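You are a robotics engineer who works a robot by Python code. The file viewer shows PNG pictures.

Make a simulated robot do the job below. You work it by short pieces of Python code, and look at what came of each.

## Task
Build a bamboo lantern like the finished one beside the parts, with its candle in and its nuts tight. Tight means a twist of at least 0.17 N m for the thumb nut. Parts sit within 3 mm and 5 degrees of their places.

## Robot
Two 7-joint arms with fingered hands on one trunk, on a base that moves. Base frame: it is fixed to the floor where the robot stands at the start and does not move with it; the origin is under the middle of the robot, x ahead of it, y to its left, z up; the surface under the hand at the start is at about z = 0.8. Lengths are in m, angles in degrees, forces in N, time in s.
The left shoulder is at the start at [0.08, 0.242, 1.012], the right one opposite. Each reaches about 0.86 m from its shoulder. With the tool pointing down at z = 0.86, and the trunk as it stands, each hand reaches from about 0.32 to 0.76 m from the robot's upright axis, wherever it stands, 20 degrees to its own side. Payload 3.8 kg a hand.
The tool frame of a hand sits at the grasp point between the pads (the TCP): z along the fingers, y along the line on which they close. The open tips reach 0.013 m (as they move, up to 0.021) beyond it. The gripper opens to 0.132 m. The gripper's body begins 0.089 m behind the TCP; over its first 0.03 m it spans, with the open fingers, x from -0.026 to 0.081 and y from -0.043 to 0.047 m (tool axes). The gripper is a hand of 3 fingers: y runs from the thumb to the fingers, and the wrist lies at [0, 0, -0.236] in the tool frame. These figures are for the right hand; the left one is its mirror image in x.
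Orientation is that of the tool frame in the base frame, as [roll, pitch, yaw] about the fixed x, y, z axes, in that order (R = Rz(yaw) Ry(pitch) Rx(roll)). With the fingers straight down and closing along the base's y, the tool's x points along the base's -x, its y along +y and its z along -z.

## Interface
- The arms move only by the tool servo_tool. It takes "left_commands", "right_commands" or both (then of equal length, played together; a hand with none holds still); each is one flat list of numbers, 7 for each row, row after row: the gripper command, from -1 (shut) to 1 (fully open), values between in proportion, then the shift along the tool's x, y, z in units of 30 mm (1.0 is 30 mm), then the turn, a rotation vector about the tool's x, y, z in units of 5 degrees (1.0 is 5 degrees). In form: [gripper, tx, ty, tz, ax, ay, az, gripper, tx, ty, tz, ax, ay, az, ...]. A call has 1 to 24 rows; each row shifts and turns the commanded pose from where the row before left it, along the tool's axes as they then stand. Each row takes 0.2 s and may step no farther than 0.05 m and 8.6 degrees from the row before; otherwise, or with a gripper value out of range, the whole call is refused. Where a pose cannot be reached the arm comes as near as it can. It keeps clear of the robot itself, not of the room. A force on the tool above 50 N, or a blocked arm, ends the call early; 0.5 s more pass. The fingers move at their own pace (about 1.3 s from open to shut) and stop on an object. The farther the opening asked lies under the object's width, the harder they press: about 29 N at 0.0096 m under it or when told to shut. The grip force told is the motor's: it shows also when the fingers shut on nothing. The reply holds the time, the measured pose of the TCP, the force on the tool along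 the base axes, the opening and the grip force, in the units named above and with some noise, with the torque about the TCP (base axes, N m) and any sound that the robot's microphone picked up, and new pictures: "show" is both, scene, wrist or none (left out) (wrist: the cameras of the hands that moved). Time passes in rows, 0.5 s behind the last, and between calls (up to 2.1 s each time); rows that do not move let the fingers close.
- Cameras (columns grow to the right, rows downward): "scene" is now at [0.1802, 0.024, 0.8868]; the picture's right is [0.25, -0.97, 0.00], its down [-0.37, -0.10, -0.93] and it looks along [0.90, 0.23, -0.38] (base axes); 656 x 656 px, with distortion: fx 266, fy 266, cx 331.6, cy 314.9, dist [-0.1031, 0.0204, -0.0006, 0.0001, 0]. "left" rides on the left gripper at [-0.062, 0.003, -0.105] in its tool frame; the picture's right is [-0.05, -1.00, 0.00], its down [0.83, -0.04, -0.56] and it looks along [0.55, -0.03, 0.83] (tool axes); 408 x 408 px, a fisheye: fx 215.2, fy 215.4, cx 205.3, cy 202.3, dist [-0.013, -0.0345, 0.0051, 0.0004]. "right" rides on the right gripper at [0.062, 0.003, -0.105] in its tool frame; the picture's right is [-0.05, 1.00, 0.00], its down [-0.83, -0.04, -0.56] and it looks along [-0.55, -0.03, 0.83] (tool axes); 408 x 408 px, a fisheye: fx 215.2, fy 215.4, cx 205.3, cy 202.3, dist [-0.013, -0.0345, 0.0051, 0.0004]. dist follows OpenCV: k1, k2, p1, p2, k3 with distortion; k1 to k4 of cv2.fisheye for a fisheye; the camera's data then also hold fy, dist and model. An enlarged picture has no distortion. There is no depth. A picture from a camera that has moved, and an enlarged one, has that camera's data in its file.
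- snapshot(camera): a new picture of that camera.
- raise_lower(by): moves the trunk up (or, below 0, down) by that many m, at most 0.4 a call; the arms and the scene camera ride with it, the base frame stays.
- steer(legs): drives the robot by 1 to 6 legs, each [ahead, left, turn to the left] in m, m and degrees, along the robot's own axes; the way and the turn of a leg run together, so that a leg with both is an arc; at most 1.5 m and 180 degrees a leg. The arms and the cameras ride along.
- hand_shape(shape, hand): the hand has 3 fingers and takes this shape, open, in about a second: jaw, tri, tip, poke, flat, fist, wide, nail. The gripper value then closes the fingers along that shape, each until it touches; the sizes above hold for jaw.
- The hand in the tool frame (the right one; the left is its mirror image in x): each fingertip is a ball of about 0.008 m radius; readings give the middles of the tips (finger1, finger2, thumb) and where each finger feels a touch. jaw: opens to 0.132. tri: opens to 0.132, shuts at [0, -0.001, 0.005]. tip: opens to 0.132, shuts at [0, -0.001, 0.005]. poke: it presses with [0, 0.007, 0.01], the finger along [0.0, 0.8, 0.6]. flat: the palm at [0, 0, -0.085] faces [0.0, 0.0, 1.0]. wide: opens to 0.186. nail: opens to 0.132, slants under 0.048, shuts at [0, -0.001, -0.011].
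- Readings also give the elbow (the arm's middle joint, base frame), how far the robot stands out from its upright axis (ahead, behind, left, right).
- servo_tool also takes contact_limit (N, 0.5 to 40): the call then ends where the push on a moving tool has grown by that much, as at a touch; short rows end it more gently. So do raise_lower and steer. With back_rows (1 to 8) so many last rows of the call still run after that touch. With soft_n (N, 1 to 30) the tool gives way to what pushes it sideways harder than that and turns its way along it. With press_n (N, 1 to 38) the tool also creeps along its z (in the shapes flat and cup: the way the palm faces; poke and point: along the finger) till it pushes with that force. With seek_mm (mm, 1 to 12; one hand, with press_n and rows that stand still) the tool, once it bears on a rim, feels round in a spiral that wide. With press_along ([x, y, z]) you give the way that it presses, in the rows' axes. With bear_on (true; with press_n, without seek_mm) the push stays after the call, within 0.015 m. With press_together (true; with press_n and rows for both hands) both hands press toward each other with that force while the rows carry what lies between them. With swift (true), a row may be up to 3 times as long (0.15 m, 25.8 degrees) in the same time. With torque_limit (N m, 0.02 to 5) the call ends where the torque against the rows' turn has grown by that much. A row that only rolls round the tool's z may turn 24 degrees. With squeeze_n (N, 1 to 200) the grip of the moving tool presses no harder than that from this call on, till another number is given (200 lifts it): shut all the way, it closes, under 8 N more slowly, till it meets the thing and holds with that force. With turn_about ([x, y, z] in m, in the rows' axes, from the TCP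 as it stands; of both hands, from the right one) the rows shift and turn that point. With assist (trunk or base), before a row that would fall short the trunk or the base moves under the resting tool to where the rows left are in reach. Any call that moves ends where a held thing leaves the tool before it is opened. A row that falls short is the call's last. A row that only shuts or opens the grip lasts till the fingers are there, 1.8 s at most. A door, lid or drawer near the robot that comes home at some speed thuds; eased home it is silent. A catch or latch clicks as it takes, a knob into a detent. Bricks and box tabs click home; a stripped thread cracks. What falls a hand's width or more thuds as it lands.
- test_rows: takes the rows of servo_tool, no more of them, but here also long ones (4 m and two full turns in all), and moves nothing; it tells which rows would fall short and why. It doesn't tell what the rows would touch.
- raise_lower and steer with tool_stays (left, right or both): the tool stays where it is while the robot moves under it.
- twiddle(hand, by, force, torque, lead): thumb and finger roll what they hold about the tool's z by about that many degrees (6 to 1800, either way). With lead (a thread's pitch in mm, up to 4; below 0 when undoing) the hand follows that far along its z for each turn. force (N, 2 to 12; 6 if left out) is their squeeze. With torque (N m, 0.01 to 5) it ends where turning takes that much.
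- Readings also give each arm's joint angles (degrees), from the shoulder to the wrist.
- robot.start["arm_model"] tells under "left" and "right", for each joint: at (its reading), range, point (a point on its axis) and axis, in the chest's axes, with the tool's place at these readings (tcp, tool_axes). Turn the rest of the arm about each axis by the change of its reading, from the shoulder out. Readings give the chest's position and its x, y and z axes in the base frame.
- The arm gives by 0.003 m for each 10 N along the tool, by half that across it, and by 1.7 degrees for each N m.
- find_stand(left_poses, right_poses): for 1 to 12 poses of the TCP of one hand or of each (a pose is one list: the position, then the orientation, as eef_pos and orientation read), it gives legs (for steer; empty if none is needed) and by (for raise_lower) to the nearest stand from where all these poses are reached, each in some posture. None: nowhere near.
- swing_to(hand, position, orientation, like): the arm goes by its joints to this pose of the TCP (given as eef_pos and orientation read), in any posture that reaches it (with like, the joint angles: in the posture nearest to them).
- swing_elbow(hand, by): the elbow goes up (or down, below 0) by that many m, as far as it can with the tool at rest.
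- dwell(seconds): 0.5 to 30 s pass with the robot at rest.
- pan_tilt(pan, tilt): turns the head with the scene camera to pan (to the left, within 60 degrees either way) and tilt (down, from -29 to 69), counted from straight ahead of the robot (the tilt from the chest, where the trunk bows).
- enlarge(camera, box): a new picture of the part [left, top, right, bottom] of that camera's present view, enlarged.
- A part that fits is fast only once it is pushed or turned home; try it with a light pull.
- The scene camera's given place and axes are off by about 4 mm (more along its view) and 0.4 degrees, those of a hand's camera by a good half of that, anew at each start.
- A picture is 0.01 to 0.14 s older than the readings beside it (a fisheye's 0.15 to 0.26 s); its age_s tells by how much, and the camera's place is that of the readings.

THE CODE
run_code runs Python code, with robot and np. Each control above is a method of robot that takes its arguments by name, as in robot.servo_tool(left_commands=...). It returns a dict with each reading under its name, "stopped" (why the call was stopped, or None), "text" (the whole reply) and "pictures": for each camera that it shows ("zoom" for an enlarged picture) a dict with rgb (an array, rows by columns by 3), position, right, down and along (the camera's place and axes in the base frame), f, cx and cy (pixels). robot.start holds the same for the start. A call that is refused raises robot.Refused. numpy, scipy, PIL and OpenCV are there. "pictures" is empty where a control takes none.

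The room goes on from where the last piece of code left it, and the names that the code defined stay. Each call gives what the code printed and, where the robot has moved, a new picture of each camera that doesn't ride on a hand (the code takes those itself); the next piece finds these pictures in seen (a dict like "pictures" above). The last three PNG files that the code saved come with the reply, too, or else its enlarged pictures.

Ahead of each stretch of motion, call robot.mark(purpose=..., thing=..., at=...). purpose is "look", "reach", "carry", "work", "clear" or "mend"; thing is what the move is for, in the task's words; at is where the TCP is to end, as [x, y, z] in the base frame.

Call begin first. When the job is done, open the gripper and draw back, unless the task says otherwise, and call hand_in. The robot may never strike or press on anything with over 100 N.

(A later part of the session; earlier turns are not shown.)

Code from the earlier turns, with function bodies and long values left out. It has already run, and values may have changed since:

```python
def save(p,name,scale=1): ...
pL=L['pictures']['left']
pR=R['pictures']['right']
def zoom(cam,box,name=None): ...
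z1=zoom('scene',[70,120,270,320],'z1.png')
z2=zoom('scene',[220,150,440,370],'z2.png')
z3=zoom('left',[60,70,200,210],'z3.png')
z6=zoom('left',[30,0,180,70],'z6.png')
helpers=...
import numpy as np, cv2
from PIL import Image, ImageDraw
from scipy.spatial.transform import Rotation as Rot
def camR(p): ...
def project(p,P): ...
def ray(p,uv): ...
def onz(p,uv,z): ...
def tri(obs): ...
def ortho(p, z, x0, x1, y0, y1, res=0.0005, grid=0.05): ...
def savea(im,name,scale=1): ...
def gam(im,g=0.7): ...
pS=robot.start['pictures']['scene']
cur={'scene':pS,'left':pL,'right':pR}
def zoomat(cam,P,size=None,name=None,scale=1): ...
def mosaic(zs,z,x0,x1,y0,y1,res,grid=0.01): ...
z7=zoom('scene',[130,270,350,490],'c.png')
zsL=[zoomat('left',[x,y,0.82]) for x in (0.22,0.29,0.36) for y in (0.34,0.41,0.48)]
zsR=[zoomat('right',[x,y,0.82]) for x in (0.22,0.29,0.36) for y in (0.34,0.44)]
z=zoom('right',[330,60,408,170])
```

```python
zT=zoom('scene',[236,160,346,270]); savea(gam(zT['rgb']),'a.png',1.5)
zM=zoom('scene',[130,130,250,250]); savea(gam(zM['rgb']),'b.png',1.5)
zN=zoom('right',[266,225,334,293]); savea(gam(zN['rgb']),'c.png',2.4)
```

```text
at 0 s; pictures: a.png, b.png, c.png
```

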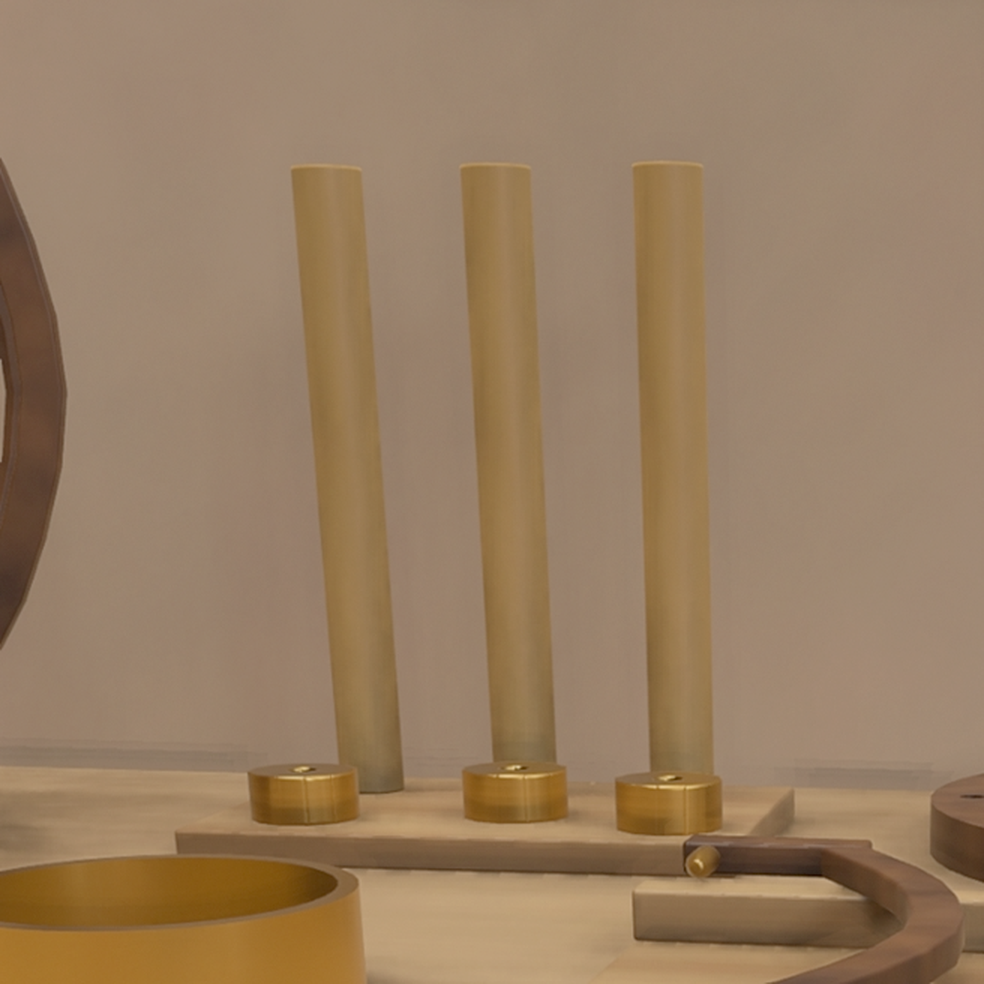

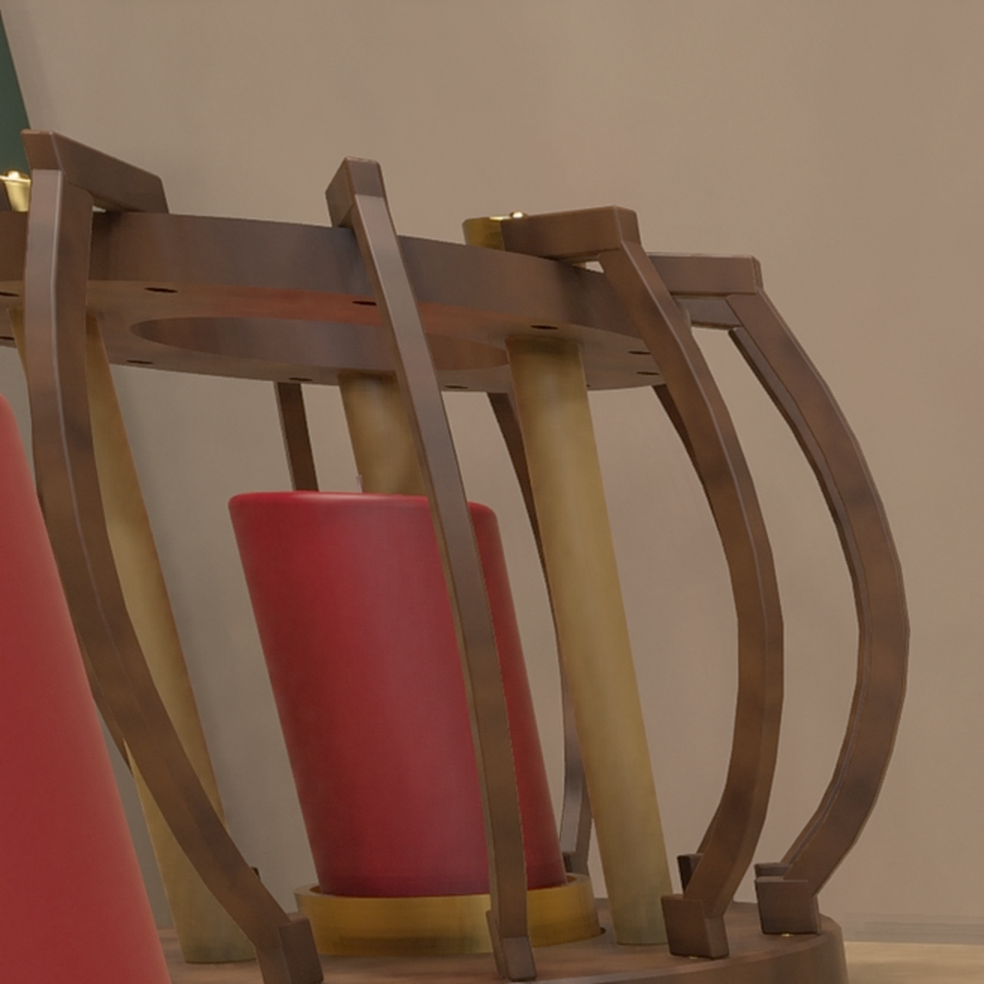

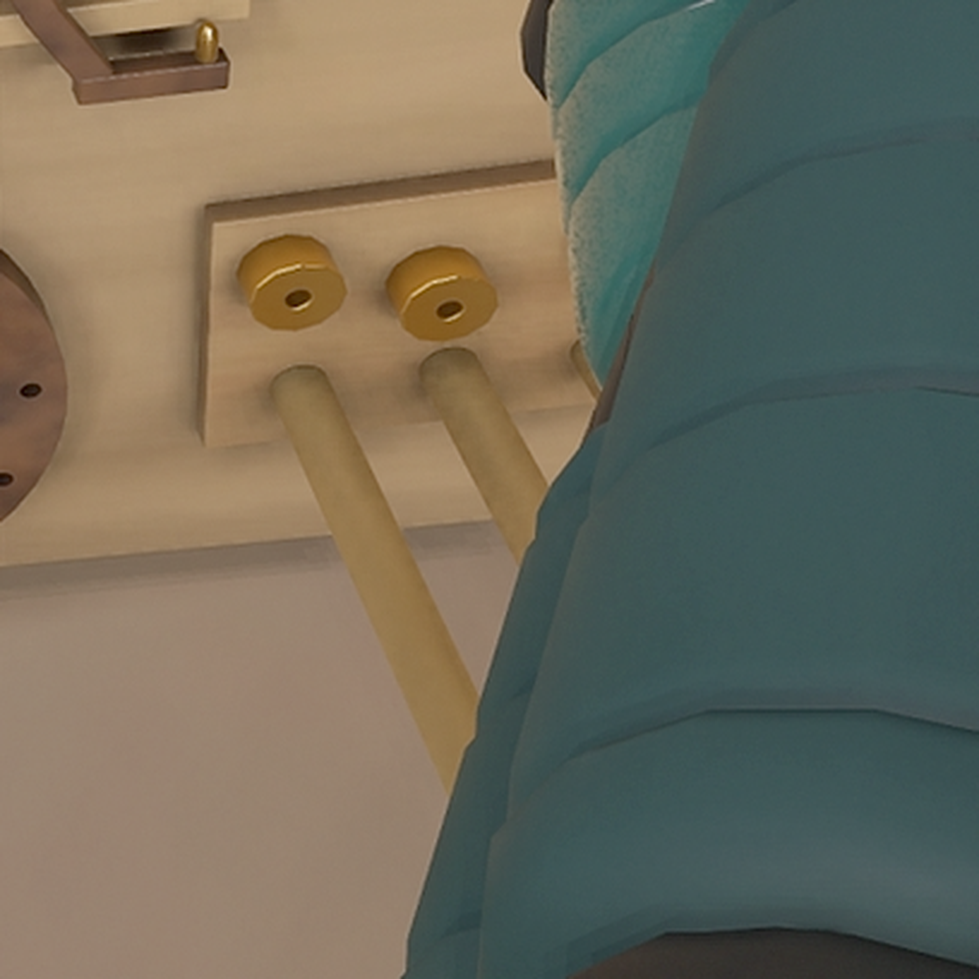

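```python
import pickle
store={}
store['S0']=[pS,zT,zM,z1,z2,z7]
store['R0_ribs']=[zoomat('right',[x,y,0.82]) for x in (0.26,0.33,0.40,0.48,0.57) for y in (0.11,0.03,-0.05,-0.13,-0.21)]
store['R0_far']=[zoomat('right',[0.71,0.05,0.812]),zN,zoomat('right',[0.265,0.18,0.85])]
store['L0_base']=zsL; store['R0_base']=zsR
store['L0_misc']=[zoomat('left',[0.51,0.228,0.81]),zoomat('left',[0.265,0.18,0.85]),z3,z6]
store['L0_ribs']=[zoomat('left',[x,y,0.82]) for x in (0.26,0.38,0.48,0.57) for y in (0.1,-0.03,-0.17)]
store['S0_cup']=[zoomat('scene',[0.51,0.228,0.81]),zoomat('scene',[0.71,0.05,0.81])]
robot.mark(purpose='look',thing='lantern base',at=[0.3514,0.2659,1.0908])
r=robot.pan_tilt(pan=58,tilt=10)
print(r['text'])
cur['scene']=r['pictures']['scene']
print({a:b for a,b in cur['scene'].items() if a!='rgb'})
savea(mosaic(store['R0_ribs'],0.82,0.21,0.64,-0.27,0.18,0.00042,0.02),'a.png')
savea(gam(store['L0_misc'][0]['rgb']),'b.png',2)
```

```text
clock: 1.2
left_eef_pos: [0.3514, 0.2659, 1.0908]
left_orientation: [-180.0, -0.1, 180.0]
left_ft_force: [0.3, -0.8, 0.0]
left_torque: [0.0, 0.01, 0.01]
left_gripper_width: 0.1318
left_finger_force: 0.0
left_shape: jaw
left_fingertips: [[-0.0115, 0.0742, 0.005], [0.0121, 0.0734, 0.0054], [0.0002, -0.0751, 0.0037]]
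left_joint angles: [35.0, 137.7, 30.7, 107.2, -36.2, 100.0, -46.0]
left_elbow: [0.13, 0.4539, 1.2538]
right_eef_pos: [0.3019, -0.0291, 1.1045]
right_orientation: [179.9, 0.0, -180.0]
right_ft_force: [0.1, -0.2, 0.9]
right_torque: [-0.03, -0.03, -0.03]
right_gripper_width: 0.1316
right_finger_force: 0.1
right_shape: jaw
right_fingertips: [[0.0121, 0.0742, 0.0054], [-0.0126, 0.0739, 0.0049], [-0.0004, -0.0744, 0.0041]]
right_joint angles: [144.1, 44.6, -46.4, 106.6, -49.8, 115.2, -159.1]
right_elbow: [0.3764, -0.2833, 1.1954]
trunk travel left (down, up): [-0.325, 0.157]
robot x, y, heading: [-0.0003, 0.0022, 0.4]
stands out: [0.45, 0.283, 0.533, 0.348]
chest position: [0.052, 0.0004, 1.0249]
chest axes: [[0.8578, 0.0, -0.5141], [0.0, 1.0, 0.0], [0.5141, 0.0, 0.8578]]
head pan, tilt: [34.2, 10.0]
cut short: leg 1
{'position': array([0.1678, 0.0541, 0.9071]), 'right': array([ 0.5627, -0.8267,  0.    ]), 'down': array([-0.1429, -0.0973, -0.9849]), 'along': array([ 0.8142,  0.5542, -0.1729]), 'f': 266.0, 'cx': 331.6, 'cy': 314.9, 'fy': 266.0, 'dist': array([-1.031e-01,  2.040e-02, -6.000e-04,  1.000e-04,  0.000e+00]), 'model': 'radial', 'age_s': 0.03}
at 1 s; pictures: scene, a.png, b.png
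```

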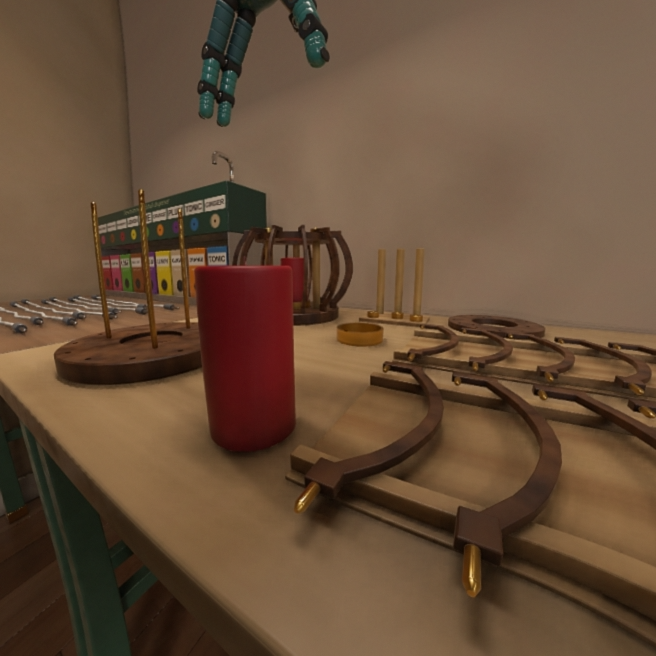

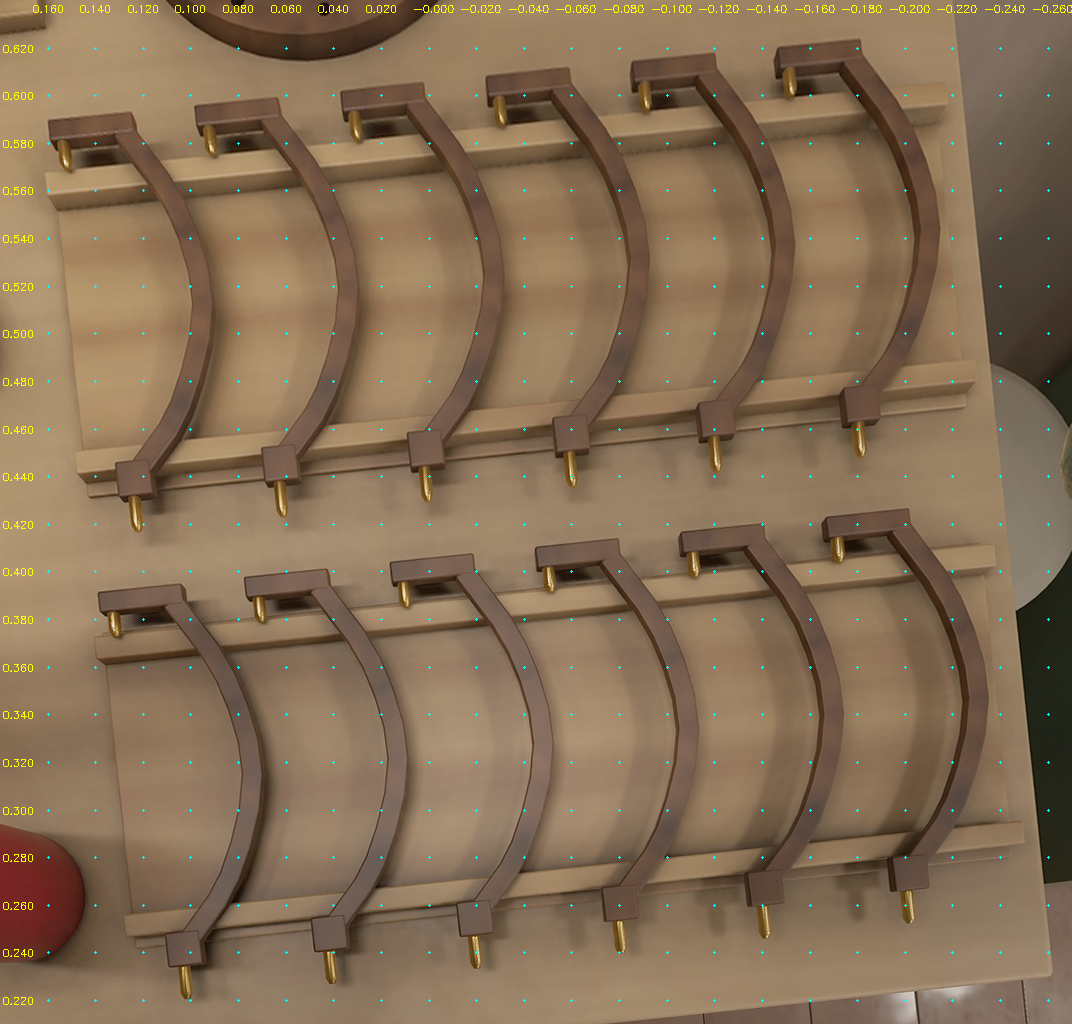

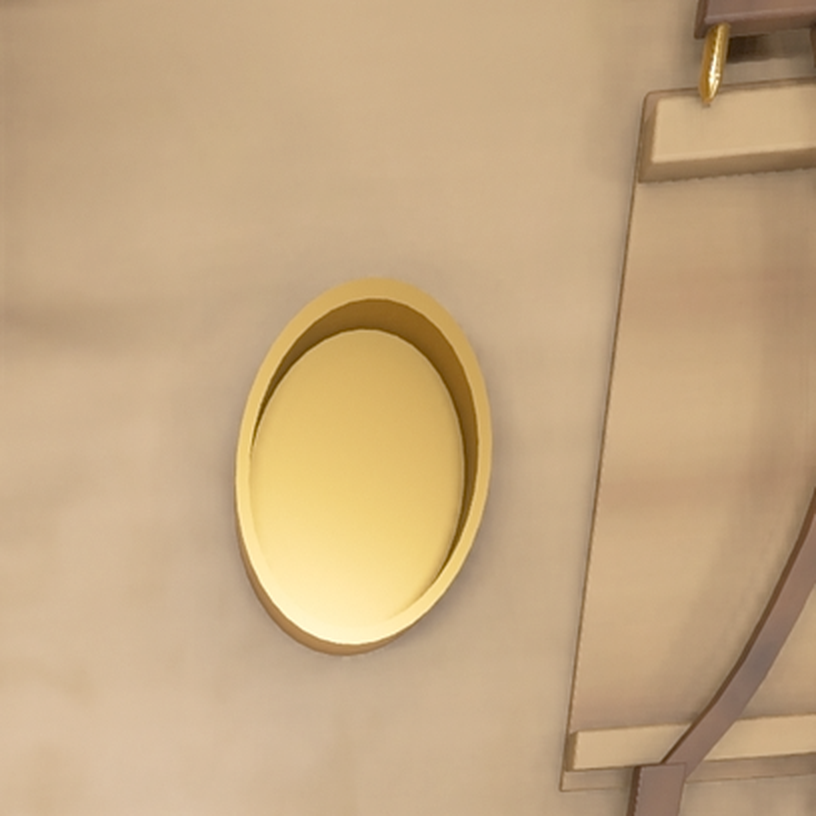

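```python
pS1=cur['scene']
L=robot.snapshot(camera='left'); R=robot.snapshot(camera='right')
cur['left']=L['pictures']['left']; cur['right']=R['pictures']['right']
z=zoom('left',[200,160,408,368]); savea(gam(z['rgb']),'a.png',2)
z=zoom('right',[110,0,310,120]); savea(gam(z['rgb']),'b.png',2)
z=zoom('scene',[180,0,340,160]); savea(gam(z['rgb']),'c.png',1.3)
zH=z
```

```text
at 1 s; pictures: a.png, b.png, c.png
```

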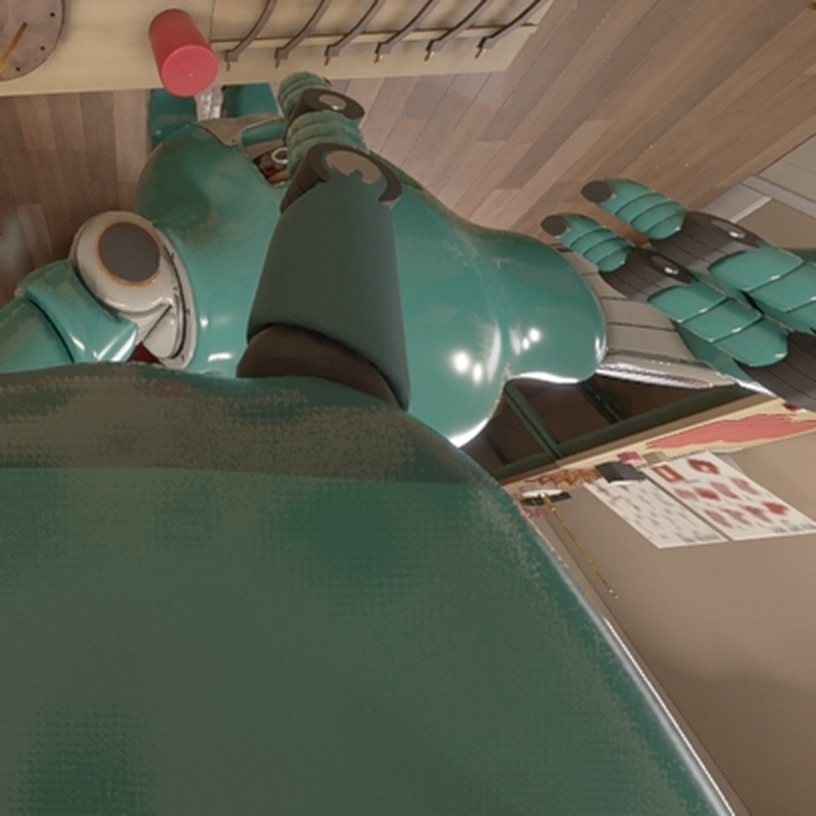

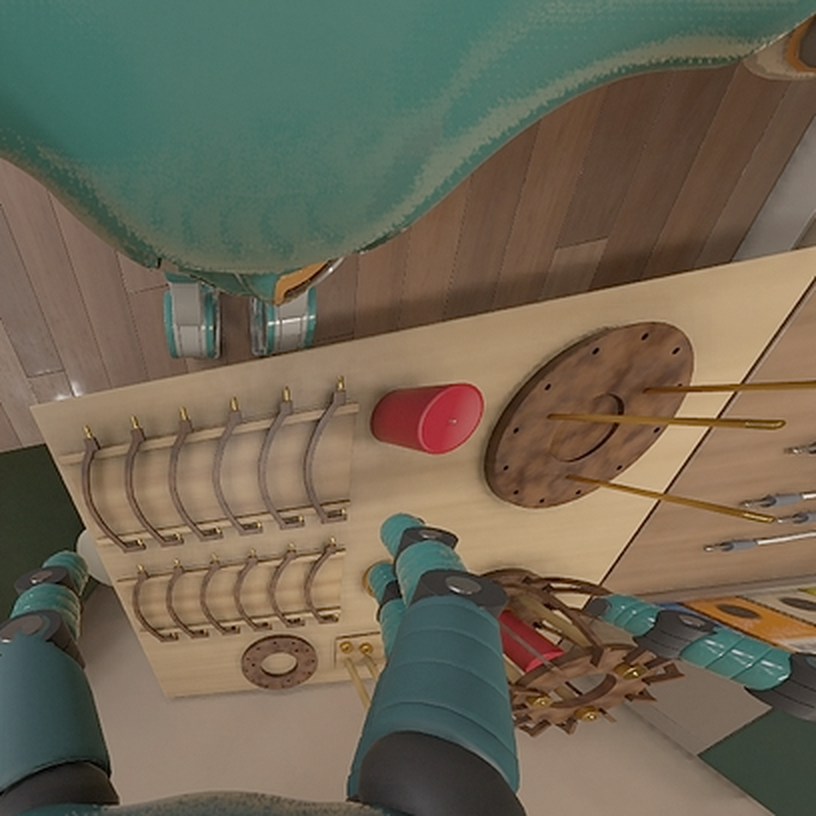

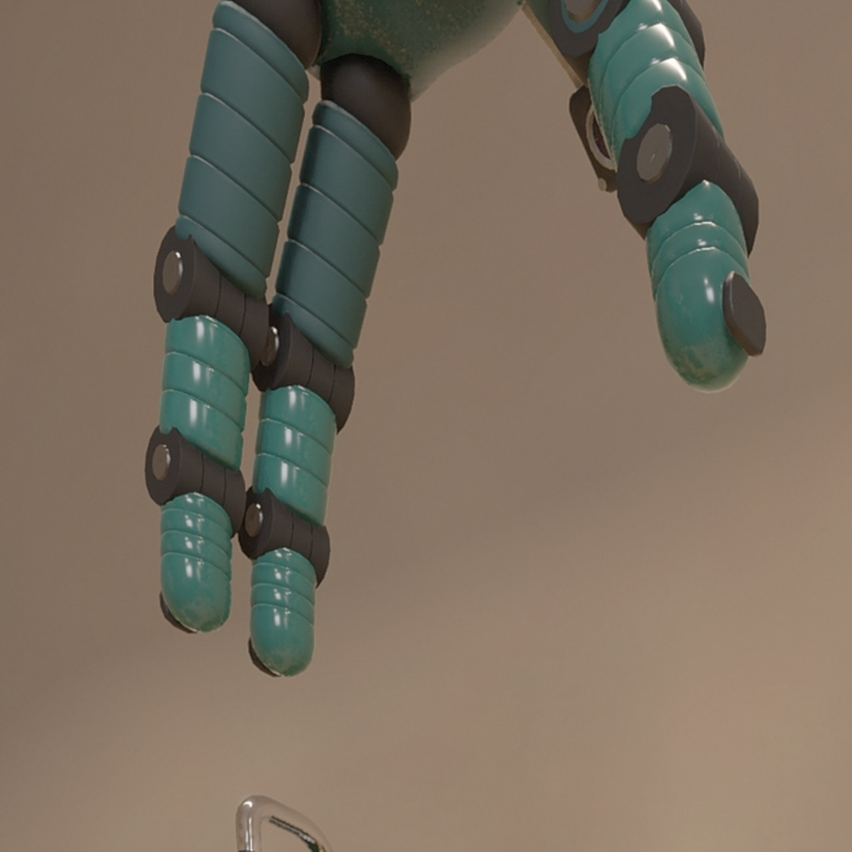

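```python
kin = r'''
from scipy.optimize import least_squares
AM=robot.start['arm_model']
def rodr(a,t):
    a=a/np.linalg.norm(a); K=np.array([[0,-a[2],a[1]],[a[2],0,-a[0]],[-a[1],a[0],0]])
    return np.eye(3)+np.sin(t)*K+(1-np.cos(t))*K@K
def orth(M):
    U,S,Vt=np.linalg.svd(M); return U@Vt
_A={h:dict(at=np.array(AM[h]['at']),rng=np.array(AM[h]['range']),pt=np.array(AM[h]['point']),ax=np.array([np.array(a)/np.linalg.norm(a) for a in AM[h]['axis']]),tcp=np.array(AM[h]['tcp']),R=orth(np.array(AM[h]['tool_axes']).T)) for h in ('left','right')}
def fk(h,q,ch,full=False):
    m=_A[h]; R=ch[1].copy(); t=np.array(ch[0],float); pts=[]; axs=[]
    for i in range(7):
        pts.append(R@m['pt'][i]+t); axs.append(R@m['ax'][i])
        Ri=rodr(m['ax'][i],np.radians(q[i]-m['at'][i]))
        t=t+R@(m['pt'][i]-Ri@m['pt'][i]); R=R@Ri
    p=R@m['tcp']+t; Rt=R@m['R']
    if full: return p,Rt,np.array(pts),np.array(axs)
    return p,Rt
def chest_of(r):
    return (np.array(r['chest position']),orth(np.array(r['chest axes']).T))
def ik(h,p,R,ch,q0,it=60,w=0.15,center=0.0):
    m=_A[h]; q=np.array(q0,float); lo=m['rng'][:,0]+1; hi=m['rng'][:,1]-1; q=np.clip(q,lo,hi)
    mid=(lo+hi)/2; half=(hi-lo)/2
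    for k in range(it):
        pp,RR,pts,axs=fk(h,q,ch,True)
        e=np.r_[p-pp,w*Rot.from_matrix(R@RR.T).as_rotvec()]
        if np.linalg.norm(e)<2e-4 and (center==0 or k>it*0.6): break
        J=np.vstack([np.cross(axs,pp-pts).T,w*axs.T])
        act=np.ones(7)
        for _ in range(3):
            Ja=J*act; Ji=Ja.T@np.linalg.inv(Ja@Ja.T+1e-4*np.eye(6)); dq=Ji@e
            if center and k<it*0.6:
                g=-center*((q-mid)/half)**5
                dq=dq+(np.diag(act)-Ji@Ja)@g
            bad=((q>=hi-1e-6)&(dq>0))|((q<=lo+1e-6)&(dq<0))
            if not bad.any(): break
            act[bad]=0
        n=np.abs(dq).max()
        if n>0.4: dq*=0.4/n
        q=np.clip(q+np.degrees(dq),lo,hi)
    pp,RR=fk(h,q,ch)
    return q,np.linalg.norm(p-pp),np.degrees(np.linalg.norm(Rot.from_matrix(R@RR.T).as_rotvec()))
def margin(h,q):
    r=_A[h]['rng']; return np.minimum(q-r[:,0],r[:,1]-q)
def ikbest(h,p,R,ch,n=12,seed=0,q0=None):
    rs=np.random.RandomState(seed); r=_A[h]['rng']; out=[]
    for i in range(n):
        qi=r[:,0]+(r[:,1]-r[:,0])*rs.uniform(0.1,0.9,7) if (i or q0 is None) else q0
        q,e,a=ik(h,np.array(p,float),R,ch,qi,it=50,center=0.3)
        if e<0.001 and a<0.5: out.append((margin(h,q).min(),q))
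    out.sort(key=lambda x:-x[0]); return out
def Rof(rpy): return Rot.from_euler('xyz',rpy,degrees=True).as_matrix()
def rpy(R): return Rot.from_matrix(R).as_euler('xyz',degrees=True)
def Rzy(z,y):
    z=np.array(z,float); z/=np.linalg.norm(z); y=np.array(y,float); y=y-z*(y@z); y/=np.linalg.norm(y)
    return np.stack([np.cross(y,z),y,z],1)
def Rz(a): return rodr(np.array([0,0,1.]),np.radians(a))
def Rx(a): return rodr(np.array([1.,0,0]),np.radians(a))
def Ry(a): return rodr(np.array([0,1.,0]),np.radians(a))
def dirv(a): return np.array([np.cos(np.radians(a)),np.sin(np.radians(a)),0])
EZ=np.array([0,0,1.])
'''
open('kin.py','w').write(kin); exec(kin)
np.set_printoptions(precision=4,suppress=True,linewidth=160)
ch0=chest_of(robot.start)
for h in ('left','right'):
    p,R,pts,axs=fk(h,robot.start[h+'_joint angles'],ch0,True); print(p,rpy(R)); print(pts)
    print(fk(h,np.zeros(7),(np.zeros(3),np.eye(3)),True))
print(robot.find_stand(left_poses=[[0.287,0.412,1.15,180,0,180]]))
print(robot.test_rows(left_commands=[1,0,0,-5,0,0,0]))
```

```text
[0.3514 0.2651 1.091 ] [179.9251   0.0831 179.9764]
[[0.0692 0.1743 1.0146]
 [0.081  0.2422 1.0116]
 [0.0893 0.31   1.0802]
 [0.1312 0.4531 1.2521]
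 [0.2077 0.4034 1.2921]
 [0.351  0.2648 1.3273]
 [0.3511 0.2649 1.2723]]
(array([ 0.0202,  0.2429, -0.8564]), array([[-0.    ,  1.    ,  0.0003],
       [ 1.    ,  0.    ,  0.    ],
       [ 0.    ,  0.0003, -1.    ]]), array([[ 0.02  ,  0.1739,  0.    ],
       [ 0.02  ,  0.2429, -0.    ],
       [ 0.0201,  0.2429, -0.0968],
       [ 0.0497,  0.2429, -0.3224],
       [ 0.0201,  0.2429, -0.4176],
       [ 0.0202,  0.2429, -0.6201],
       [ 0.0202,  0.2429, -0.6751]]), array([[ 0.    , -0.9553, -0.2955],
       [ 1.    ,  0.    ,  0.0001],
       [-0.0001,  0.    ,  1.    ],
       [ 0.    , -1.    ,  0.0001],
       [-0.0002,  0.    ,  1.    ],
       [ 0.0001, -1.    ,  0.    ],
       [-0.0003, -0.    ,  1.    ]]))
[ 0.3037 -0.0286  1.1052] [179.8871   0.0602 179.9929]
[[ 0.0692 -0.1735  1.0146]
 [ 0.0976 -0.2316  1.0387]
 [ 0.1817 -0.2536  1.0812]
 [ 0.3756 -0.2809  1.1971]
 [ 0.3688 -0.2     1.2551]
 [ 0.3034 -0.0291  1.3416]
 [ 0.3035 -0.029   1.2866]]
(array([ 0.0199, -0.243 , -0.8565]), array([[-0.0002,  1.    ,  0.0001],
       [ 1.    ,  0.0002,  0.    ],
       [ 0.    ,  0.0001, -1.    ]]), array([[ 0.02  , -0.1739,  0.    ],
       [ 0.02  , -0.2429, -0.    ],
       [ 0.02  , -0.2429, -0.0967],
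       [ 0.0495, -0.2429, -0.3224],
       [ 0.02  , -0.2429, -0.4177],
       [ 0.0199, -0.2429, -0.6201],
       [ 0.0199, -0.2429, -0.6751]]), array([[ 0.    , -0.9553,  0.2955],
       [-1.    ,  0.    , -0.    ],
       [ 0.    , -0.0001, -1.    ],
       [-0.0001, -1.    ,  0.0001],
       [ 0.0001, -0.    , -1.    ],
       [ 0.    , -1.    , -0.    ],
       [ 0.0001,  0.    , -1.    ]]))
{'stopped': None, 'text': 'legs: []\nby: 0.0', 'legs': [], 'by': 0.0, 'pictures': {}}
{'stopped': None, 'text': 'left hand would fall short: row 1 (row 1: joint 2, 6 at its end (1 is at the shoulder); short by 0.044 m and 0.0 degrees; the last pose is in reach with the trunk moved by 0.05 m; with assist the robot looks for a place from which the rows are in reach)\nleft fingertips at the last pose, as now bent (base frame): [[0.363, 0.339, 1.236], [0.339, 0.339, 1.236], [0.351, 0.19, 1.237]]', 'left hand would fall short': 'row 1 (row 1: joint 2, 6 at its end (1 is at the shoulder); short by 0.044 m and 0.0 degrees; the last pose is in reach with the trunk moved by 0.05 m; with assist the robot looks for a place from which the rows are in reach)', 'left fingertips at the last pose, as now bent (base frame)': [[0.363, 0.339, 1.236], [0.339, 0.339, 1.236], [0.351, 0.19, 1.237]], 'pictures': {}}
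at 1 s; pictures: scene
```

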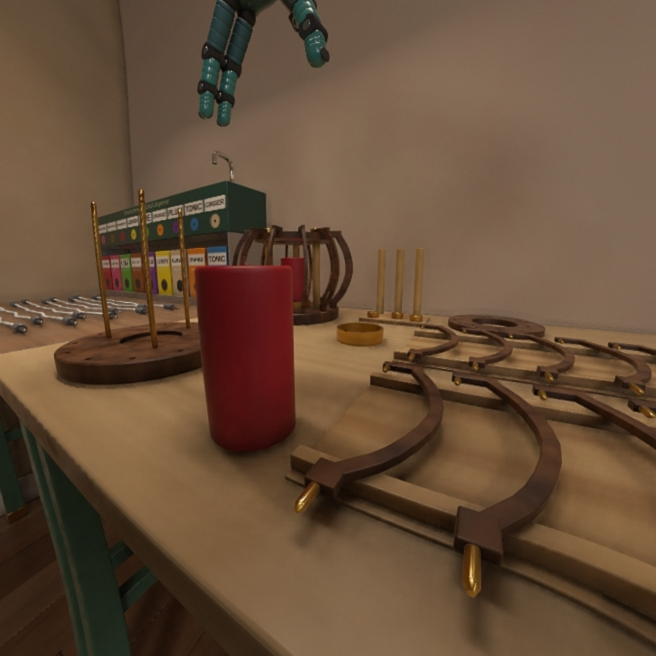

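```python
C0=np.array([0.288,0.413,0.816])
def rib_tool(phi,tilt,flip):
    o=dirv(phi); t=np.cross(EZ,o); a=np.radians(tilt)
    z=-np.cos(a)*EZ-np.sin(a)*o
    # left cam is on -x side: camera outside => x points inward/up
    x=-np.cos(a)*o+np.sin(a)*EZ
    if flip: x=-x
    return np.stack([x,np.cross(z,x),z],1)
chs={'now':ch0,'up':(np.array([-0.02,0,1.18]),Ry(5)),'mid':(np.array([0.02,0,1.11]),Ry(18))}
for nm,ch in chs.items():
    print(nm)
    for k in range(12):
        phi=-2.6+30*k; s=''
        for flip in (0,1):
            R=rib_tool(phi,35,flip); p=C0+0.1*dirv(phi)+0.152*EZ
            o=ikbest('left',p,R,ch,n=6)
            s+='  | '+(('%5.1f '%o[0][0])+str(np.round(o[0][1]).astype(int)) if o else 'none')
        print('%6.1f'%phi,s)
```

```text
now
  -2.6   |   3.9 [ -4 140  24  83 -41 111 -80]  |   4.6 [ -3 141  22  83 -40 110  99]
  27.4   |   4.2 [  4 135   6  74 -31 111 -68]  |  12.3 [155  33 121  81  28 103  49]
  57.4   |   5.9 [ 47 125 -32  79 -31 109 -44]  |   9.4 [ 35 131 -30  78 -24 106 129]
  87.4   |   9.6 [ 85 137 -71  90 -27  98 -25]  |   3.8 [ 56 143 -64  90 -12  93 140]
 117.4   |  13.6 [-41  66  92 106 -48 101  26]  |  11.1 [ -36   66   92  106  130 -104   28]
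 147.4   |  16.8 [ -33   49  102  127  125  -98 -119]  |  16.8 [ -36   49  102  127  -54   96 -121]
 177.4   | none  | none
 207.4   | none  | none
 237.4   | none  | none
 267.4   |   2.2 [  18  138   46  142  125 -103   71]  |   2.4 [  12  136   52  142  124 -106 -107]
 297.4   |   5.8 [   3  141   43  120  126 -107   83]  |   6.3 [   3  141   44  120  126 -107  -96]
 327.4   |   8.7 [125 -13  76 108  50 106 154]  |   4.4 [ -1 143  33 100 -48 109  91]
up
  -2.6   |  13.2 [  96   69 -108   75  -59  102  -76]  |  16.1 [102   3 118  74  55  99  30]
  27.4   |  12.7 [  89   77 -104   65  -51  102  -64]  |  13.1 [  90   77 -106   65  -50  102  116]
  57.4   |  18.5 [ 76  92 -92  69 -44  97 -45]  |  20.0 [  82   91 -101   69  -42   95  133]
  87.4   |  35.4 [ 30 110 -53  85 -32  80 -28]  |  21.8 [-10  91   9  82 127 -93 -13]
 117.4   |  27.8 [-36  70  46 105 -67  87  20]  |  24.7 [-33  68  46 105 111 -90  21]
 147.4   |  14.0 [-40  48  59 130 -83  85  55]  |  13.9 [ -39   47   59  130  -84   86 -125]
 177.4   | none  | none
 207.4   | none  | none
 237.4   | none  | none
 267.4   |   3.4 [ 110   67 -112  141  -93   94  -92]  |   3.4 [ 111   67 -113  141  -93   93   88]
 297.4   |  20.2 [ 108   65 -112  116  -78   95  -88]  |  19.5 [ 107   65 -111  116  -79   95   92]
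 327.4   |  16.7 [ 103   66 -111   93  -68   98  -84]  |  16.6 [ 103   66 -111   93  -68   98   96]
mid
  -2.6   |   5.7 [ 119   84 -108   87  -58  109  -70]  |  16.5 [123   5 115  87  47  98  21]
  27.4   |   7.9 [-41 139  27  67 -30 101 -72]  |  11.7 [124  26 122  77  45 103  46]
  57.4   |  18.9 [-22 126   8  73 -25  96 -53]  |  11.5 [ 94 107 -88  79 -45 104 141]
  87.4   |  22.3 [ 84 125 -88  91 -34  88 -25]  |  21.2 [ 60 126 -71  91 -26  85 149]
 117.4   |  20.7 [-38  67  69 108 -59  94  23]  |  21.2 [140  54 111 109  59  94  87]
 147.4   |  12.3 [-39  47  80 132 -69  89  56]  |  12.3 [-37  47  80 132 111 -90  57]
 177.4   | none  | none
 207.4   | none  | none
 237.4   | none  | none
 267.4   |   2.2 [-25 142  55 142 107 -92  79]  |   2.2 [-24 143  54 142 -73  92  79]
 297.4   |  10.2 [ 129   77 -107  126  -71  105  -85]  |  10.2 [ 129   77 -107  126  -71  105   95]
 327.4   |   7.7 [ 124   79 -109  105  -65  107  -79]  |   7.9 [ 124   79 -109  105  -65  107  101]
at 1 s; pictures: none, as the robot has not moved
```

```python
for nm,ch in chs.items():
    print(nm)
    for k in range(12):
        phi=-2.6+30*k; s=''
        for tilt in (0,15):
          for flip in (0,1):
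            if tilt and flip: continue
            R=rib_tool(phi,tilt,flip); p=C0+0.085*dirv(phi)+0.175*EZ
            o=ikbest('left',p,R,ch,n=4,q0=np.array(robot.start['left_joint angles']))
            s+=' | '+(('%5.1f '%o[0][0])+str(np.round(o[0][1]).astype(int)) if o else 'none')
        print('%6.1f'%phi,s)
```

```text
now
  -2.6  |  19.8 [ 71 127 -23 113 125 -95 113] |  17.6 [ 67 129 -21 113 -53  93 111] |  14.2 [ 34 132   2 101 -46 101 -73]
  27.4  |  16.8 [ 79 130 -35 111 -56  95 -46] |  11.9 [ 70 135 -32 110 -52  90 131] |  14.9 [ 47 132 -17  96 -43 100 -55]
  57.4  |  10.8 [ 86 136 -46 111 -56  94 -23] |   4.8 [ 74 142 -42 110 -50  87 151] |  13.0 [ 71 134 -42  98 -43  99 -33]
  87.4  |   5.2 [ 97 142 -56 115 -57  97   4] |   1.0 [ -45   88  104  111  -68  114 -164] |   5.5 [ 94 141 -61 105 -45  97  -7]
 117.4  |   1.0 [-49  81 109 118 -64 114  46] |   1.0 [ -49   81  109  118  -64  114 -134] |   6.2 [-44  75 104 113 -57 109  40]
 147.4  |   1.0 [-49  76 113 126 -59 114  81] |   1.0 [-49  76 113 126 -59 114 -99] |   9.9 [-45  66 111 126 -56 105  73]
 177.4  |   1.0 [130 146 -61 136 -51 114 115] |   1.0 [-47  78 116 133 -52 114 -58] |   5.3 [-45  66 120 139 -55 104 114]
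 207.4  |   3.3 [-46  85 119 137 -48 112 164] |   2.2 [117 145 -49 140 -44 105 -30] | none
 237.4  |   1.5 [ -23   97  100  135  133 -113   27] |   4.0 [107 137 -39 140 -42  99   9] | none
 267.4  |   2.9 [   3  104   72  131  -51  112 -122] |   9.2 [ 88 131 -25 135 -44  95  41] |   5.2 [  49  117   24  136  129 -110   60]
 297.4  |  16.9 [  74  126  -16  127  -49   95 -111] |  17.0 [ 72 129 -15 127 -48  93  67] |  14.9 [  39  131   16  124  -50  100 -107]
 327.4  |  19.3 [ 65 128 -14 119 -51  93 -89] |  17.9 [ 64 129 -14 119 -50  92  90] |  14.5 [ 31 132  13 111 -49 101 -90]
up
  -2.6  |  31.0 [ 95  98 -95 113 -77  77 -62] |  31.0 [ 91  98 -90 113 -77  78 119] |  26.2 [  99   88 -100   99  -68   89  -66]
  27.4  |  34.1 [ 92 103 -93 110 -77  77 -39] |  31.2 [ 90 103 -91 110 -77  78 141] |  27.2 [ 93  94 -96  94 -64  88 -49]
  57.4  |  34.3 [ 19 107 -18 109 -76  81 -14] |  29.1 [107   8 110 111  83  86  51] |  32.0 [ 88 104 -94  97 -61  83 -28]
  87.4  |  27.5 [ 76 117 -81 117 -75  75  12] |  27.7 [107  11 110 116  82  84  73] |  30.1 [ 84 117 -94 106 -59  75  -4]
 117.4  |  20.8 [-35  89  45 120 -84  94  48] |  20.5 [ -35   89   44  120  -84   95 -132] |  23.9 [-36  80  49 115 -77  91  38]
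 147.4  |  14.5 [-39  85  51 130 -84  96  83] |  14.4 [-39  84  50 130 -84  97 -97] |  12.4 [-40  70  57 132 -85  92  74]
 177.4  |   6.6 [-38  86  51 137 -82  95 122] |   6.5 [-38  86  50 137 -82  96 -58] | none
 207.4  |   3.0 [-35  94  46 141 -80  89 162] |   2.8 [-31  93  43 141 -80  91 -18] | none
 237.4  |   3.6 [  -2  104   13  140  -77   82 -161] |   4.6 [-18 108  26 139 -76  79  18] | none
 267.4  |   7.7 [  46   98  -34  136  -79   86 -129] |  12.3 [-24 125  26 132 -69  64  44] |   9.8 [-37 135  40 134 102 -71  59]
 297.4  |  16.3 [  57   94  -46  128  -81   87 -103] |  15.9 [-33 131  30 122 -65  61  67] |  18.6 [ 85  86 -77 125 -83  96 -95]
 327.4  |  25.0 [ 62  94 -53 119 -81  87 -81] |  24.3 [ 93  97 -90 120 -78  78  97] |  26.5 [ 102   85 -101  111  -74   89  -81]
mid
  -2.6  |  26.9 [ 24 120  -3 114 118 -81 114] |  25.1 [-18 111  45 112 -69  90 118] |  17.1 [-13 130  25 100 -52  88 -73]
  27.4  |  25.2 [102 115 -78 115 -71  90 -39] |  26.5 [ 88 116 -65 115 -70  89 140] |  21.9 [ -7 120  21  95 -53  93 -50]
  57.4  |  24.5 [ 94 123 -73 115 -69  88 -17] |  27.1 [128  14 102 115  72  88  45] |  20.8 [ 61 120 -49 101 128 -90 151]
  87.4  |  15.7 [ 89 131 -72 120 -67  85   8] |  24.2 [128  18 100 120  70  86  67] |  16.0 [ 85 131 -75 109 -52  83  -6]
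 117.4  |   9.7 [-41  83  76 122 -76 105  47] |  17.0 [129  19  98 127  69  85  89] |  14.8 [-40  76  76 117 -69 100  39]
 147.4  |   8.9 [-43  79  81 131 -72 106  83] |   8.7 [-43  79  81 131 -72 106 -97] |  11.5 [-42  67  83 132 -71  98  74]
 177.4  |   5.0 [-42  80  84 139 -68 105 122] |   5.0 [-41  80  83 139 -68 106 -58] | none
 207.4  |   1.2 [-41  87  83 143 -65 101 162] |   1.1 [-34  87  79 143 -65 104 -16] | none
 237.4  |   2.6 [-28  97  70 141 116 -98  20] |   2.6 [-25  96  68 141 -64  99  21] | none
 267.4  |   8.1 [  -5  104   45  136  -65   95 -129] |   8.6 [-17 105  55 135 -65  93  50] |   3.9 [  4 121  32 140 114 -90  59]
 297.4  |  15.5 [  14  112   20  128  -64   88 -106] |  17.1 [-14 111  47 127 -66  89  74] |  17.4 [  -9  130   35  125  -62   87 -104]
 327.4  |  23.8 [ 16 120   9 120 -62  81 -87] |  25.6 [-15 113  44 118 -67  88  96] |  15.5 [-14 132  33 110 -57  88 -88]
at 1 s; pictures: none, as the robot has not moved
```

```python
zc=zoomat('scene',[0.505,0.229,0.81],70); savea(gam(zc['rgb']),'a.png',1.4)
zr=zoom('scene',[50,170,270,390]); savea(gam(zr['rgb']),'b.png',1.5)
zk=zoom('scene',[150,250,360,460]); savea(gam(zk['rgb']),'c.png',1.5)
zt1=zoomat('scene',[0.7,0.24,0.87],110)
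store['S1']=[pS1,zc,zr,zk,zt1,zH]
```

```text
at 1 s; pictures: a.png, b.png, c.png
```

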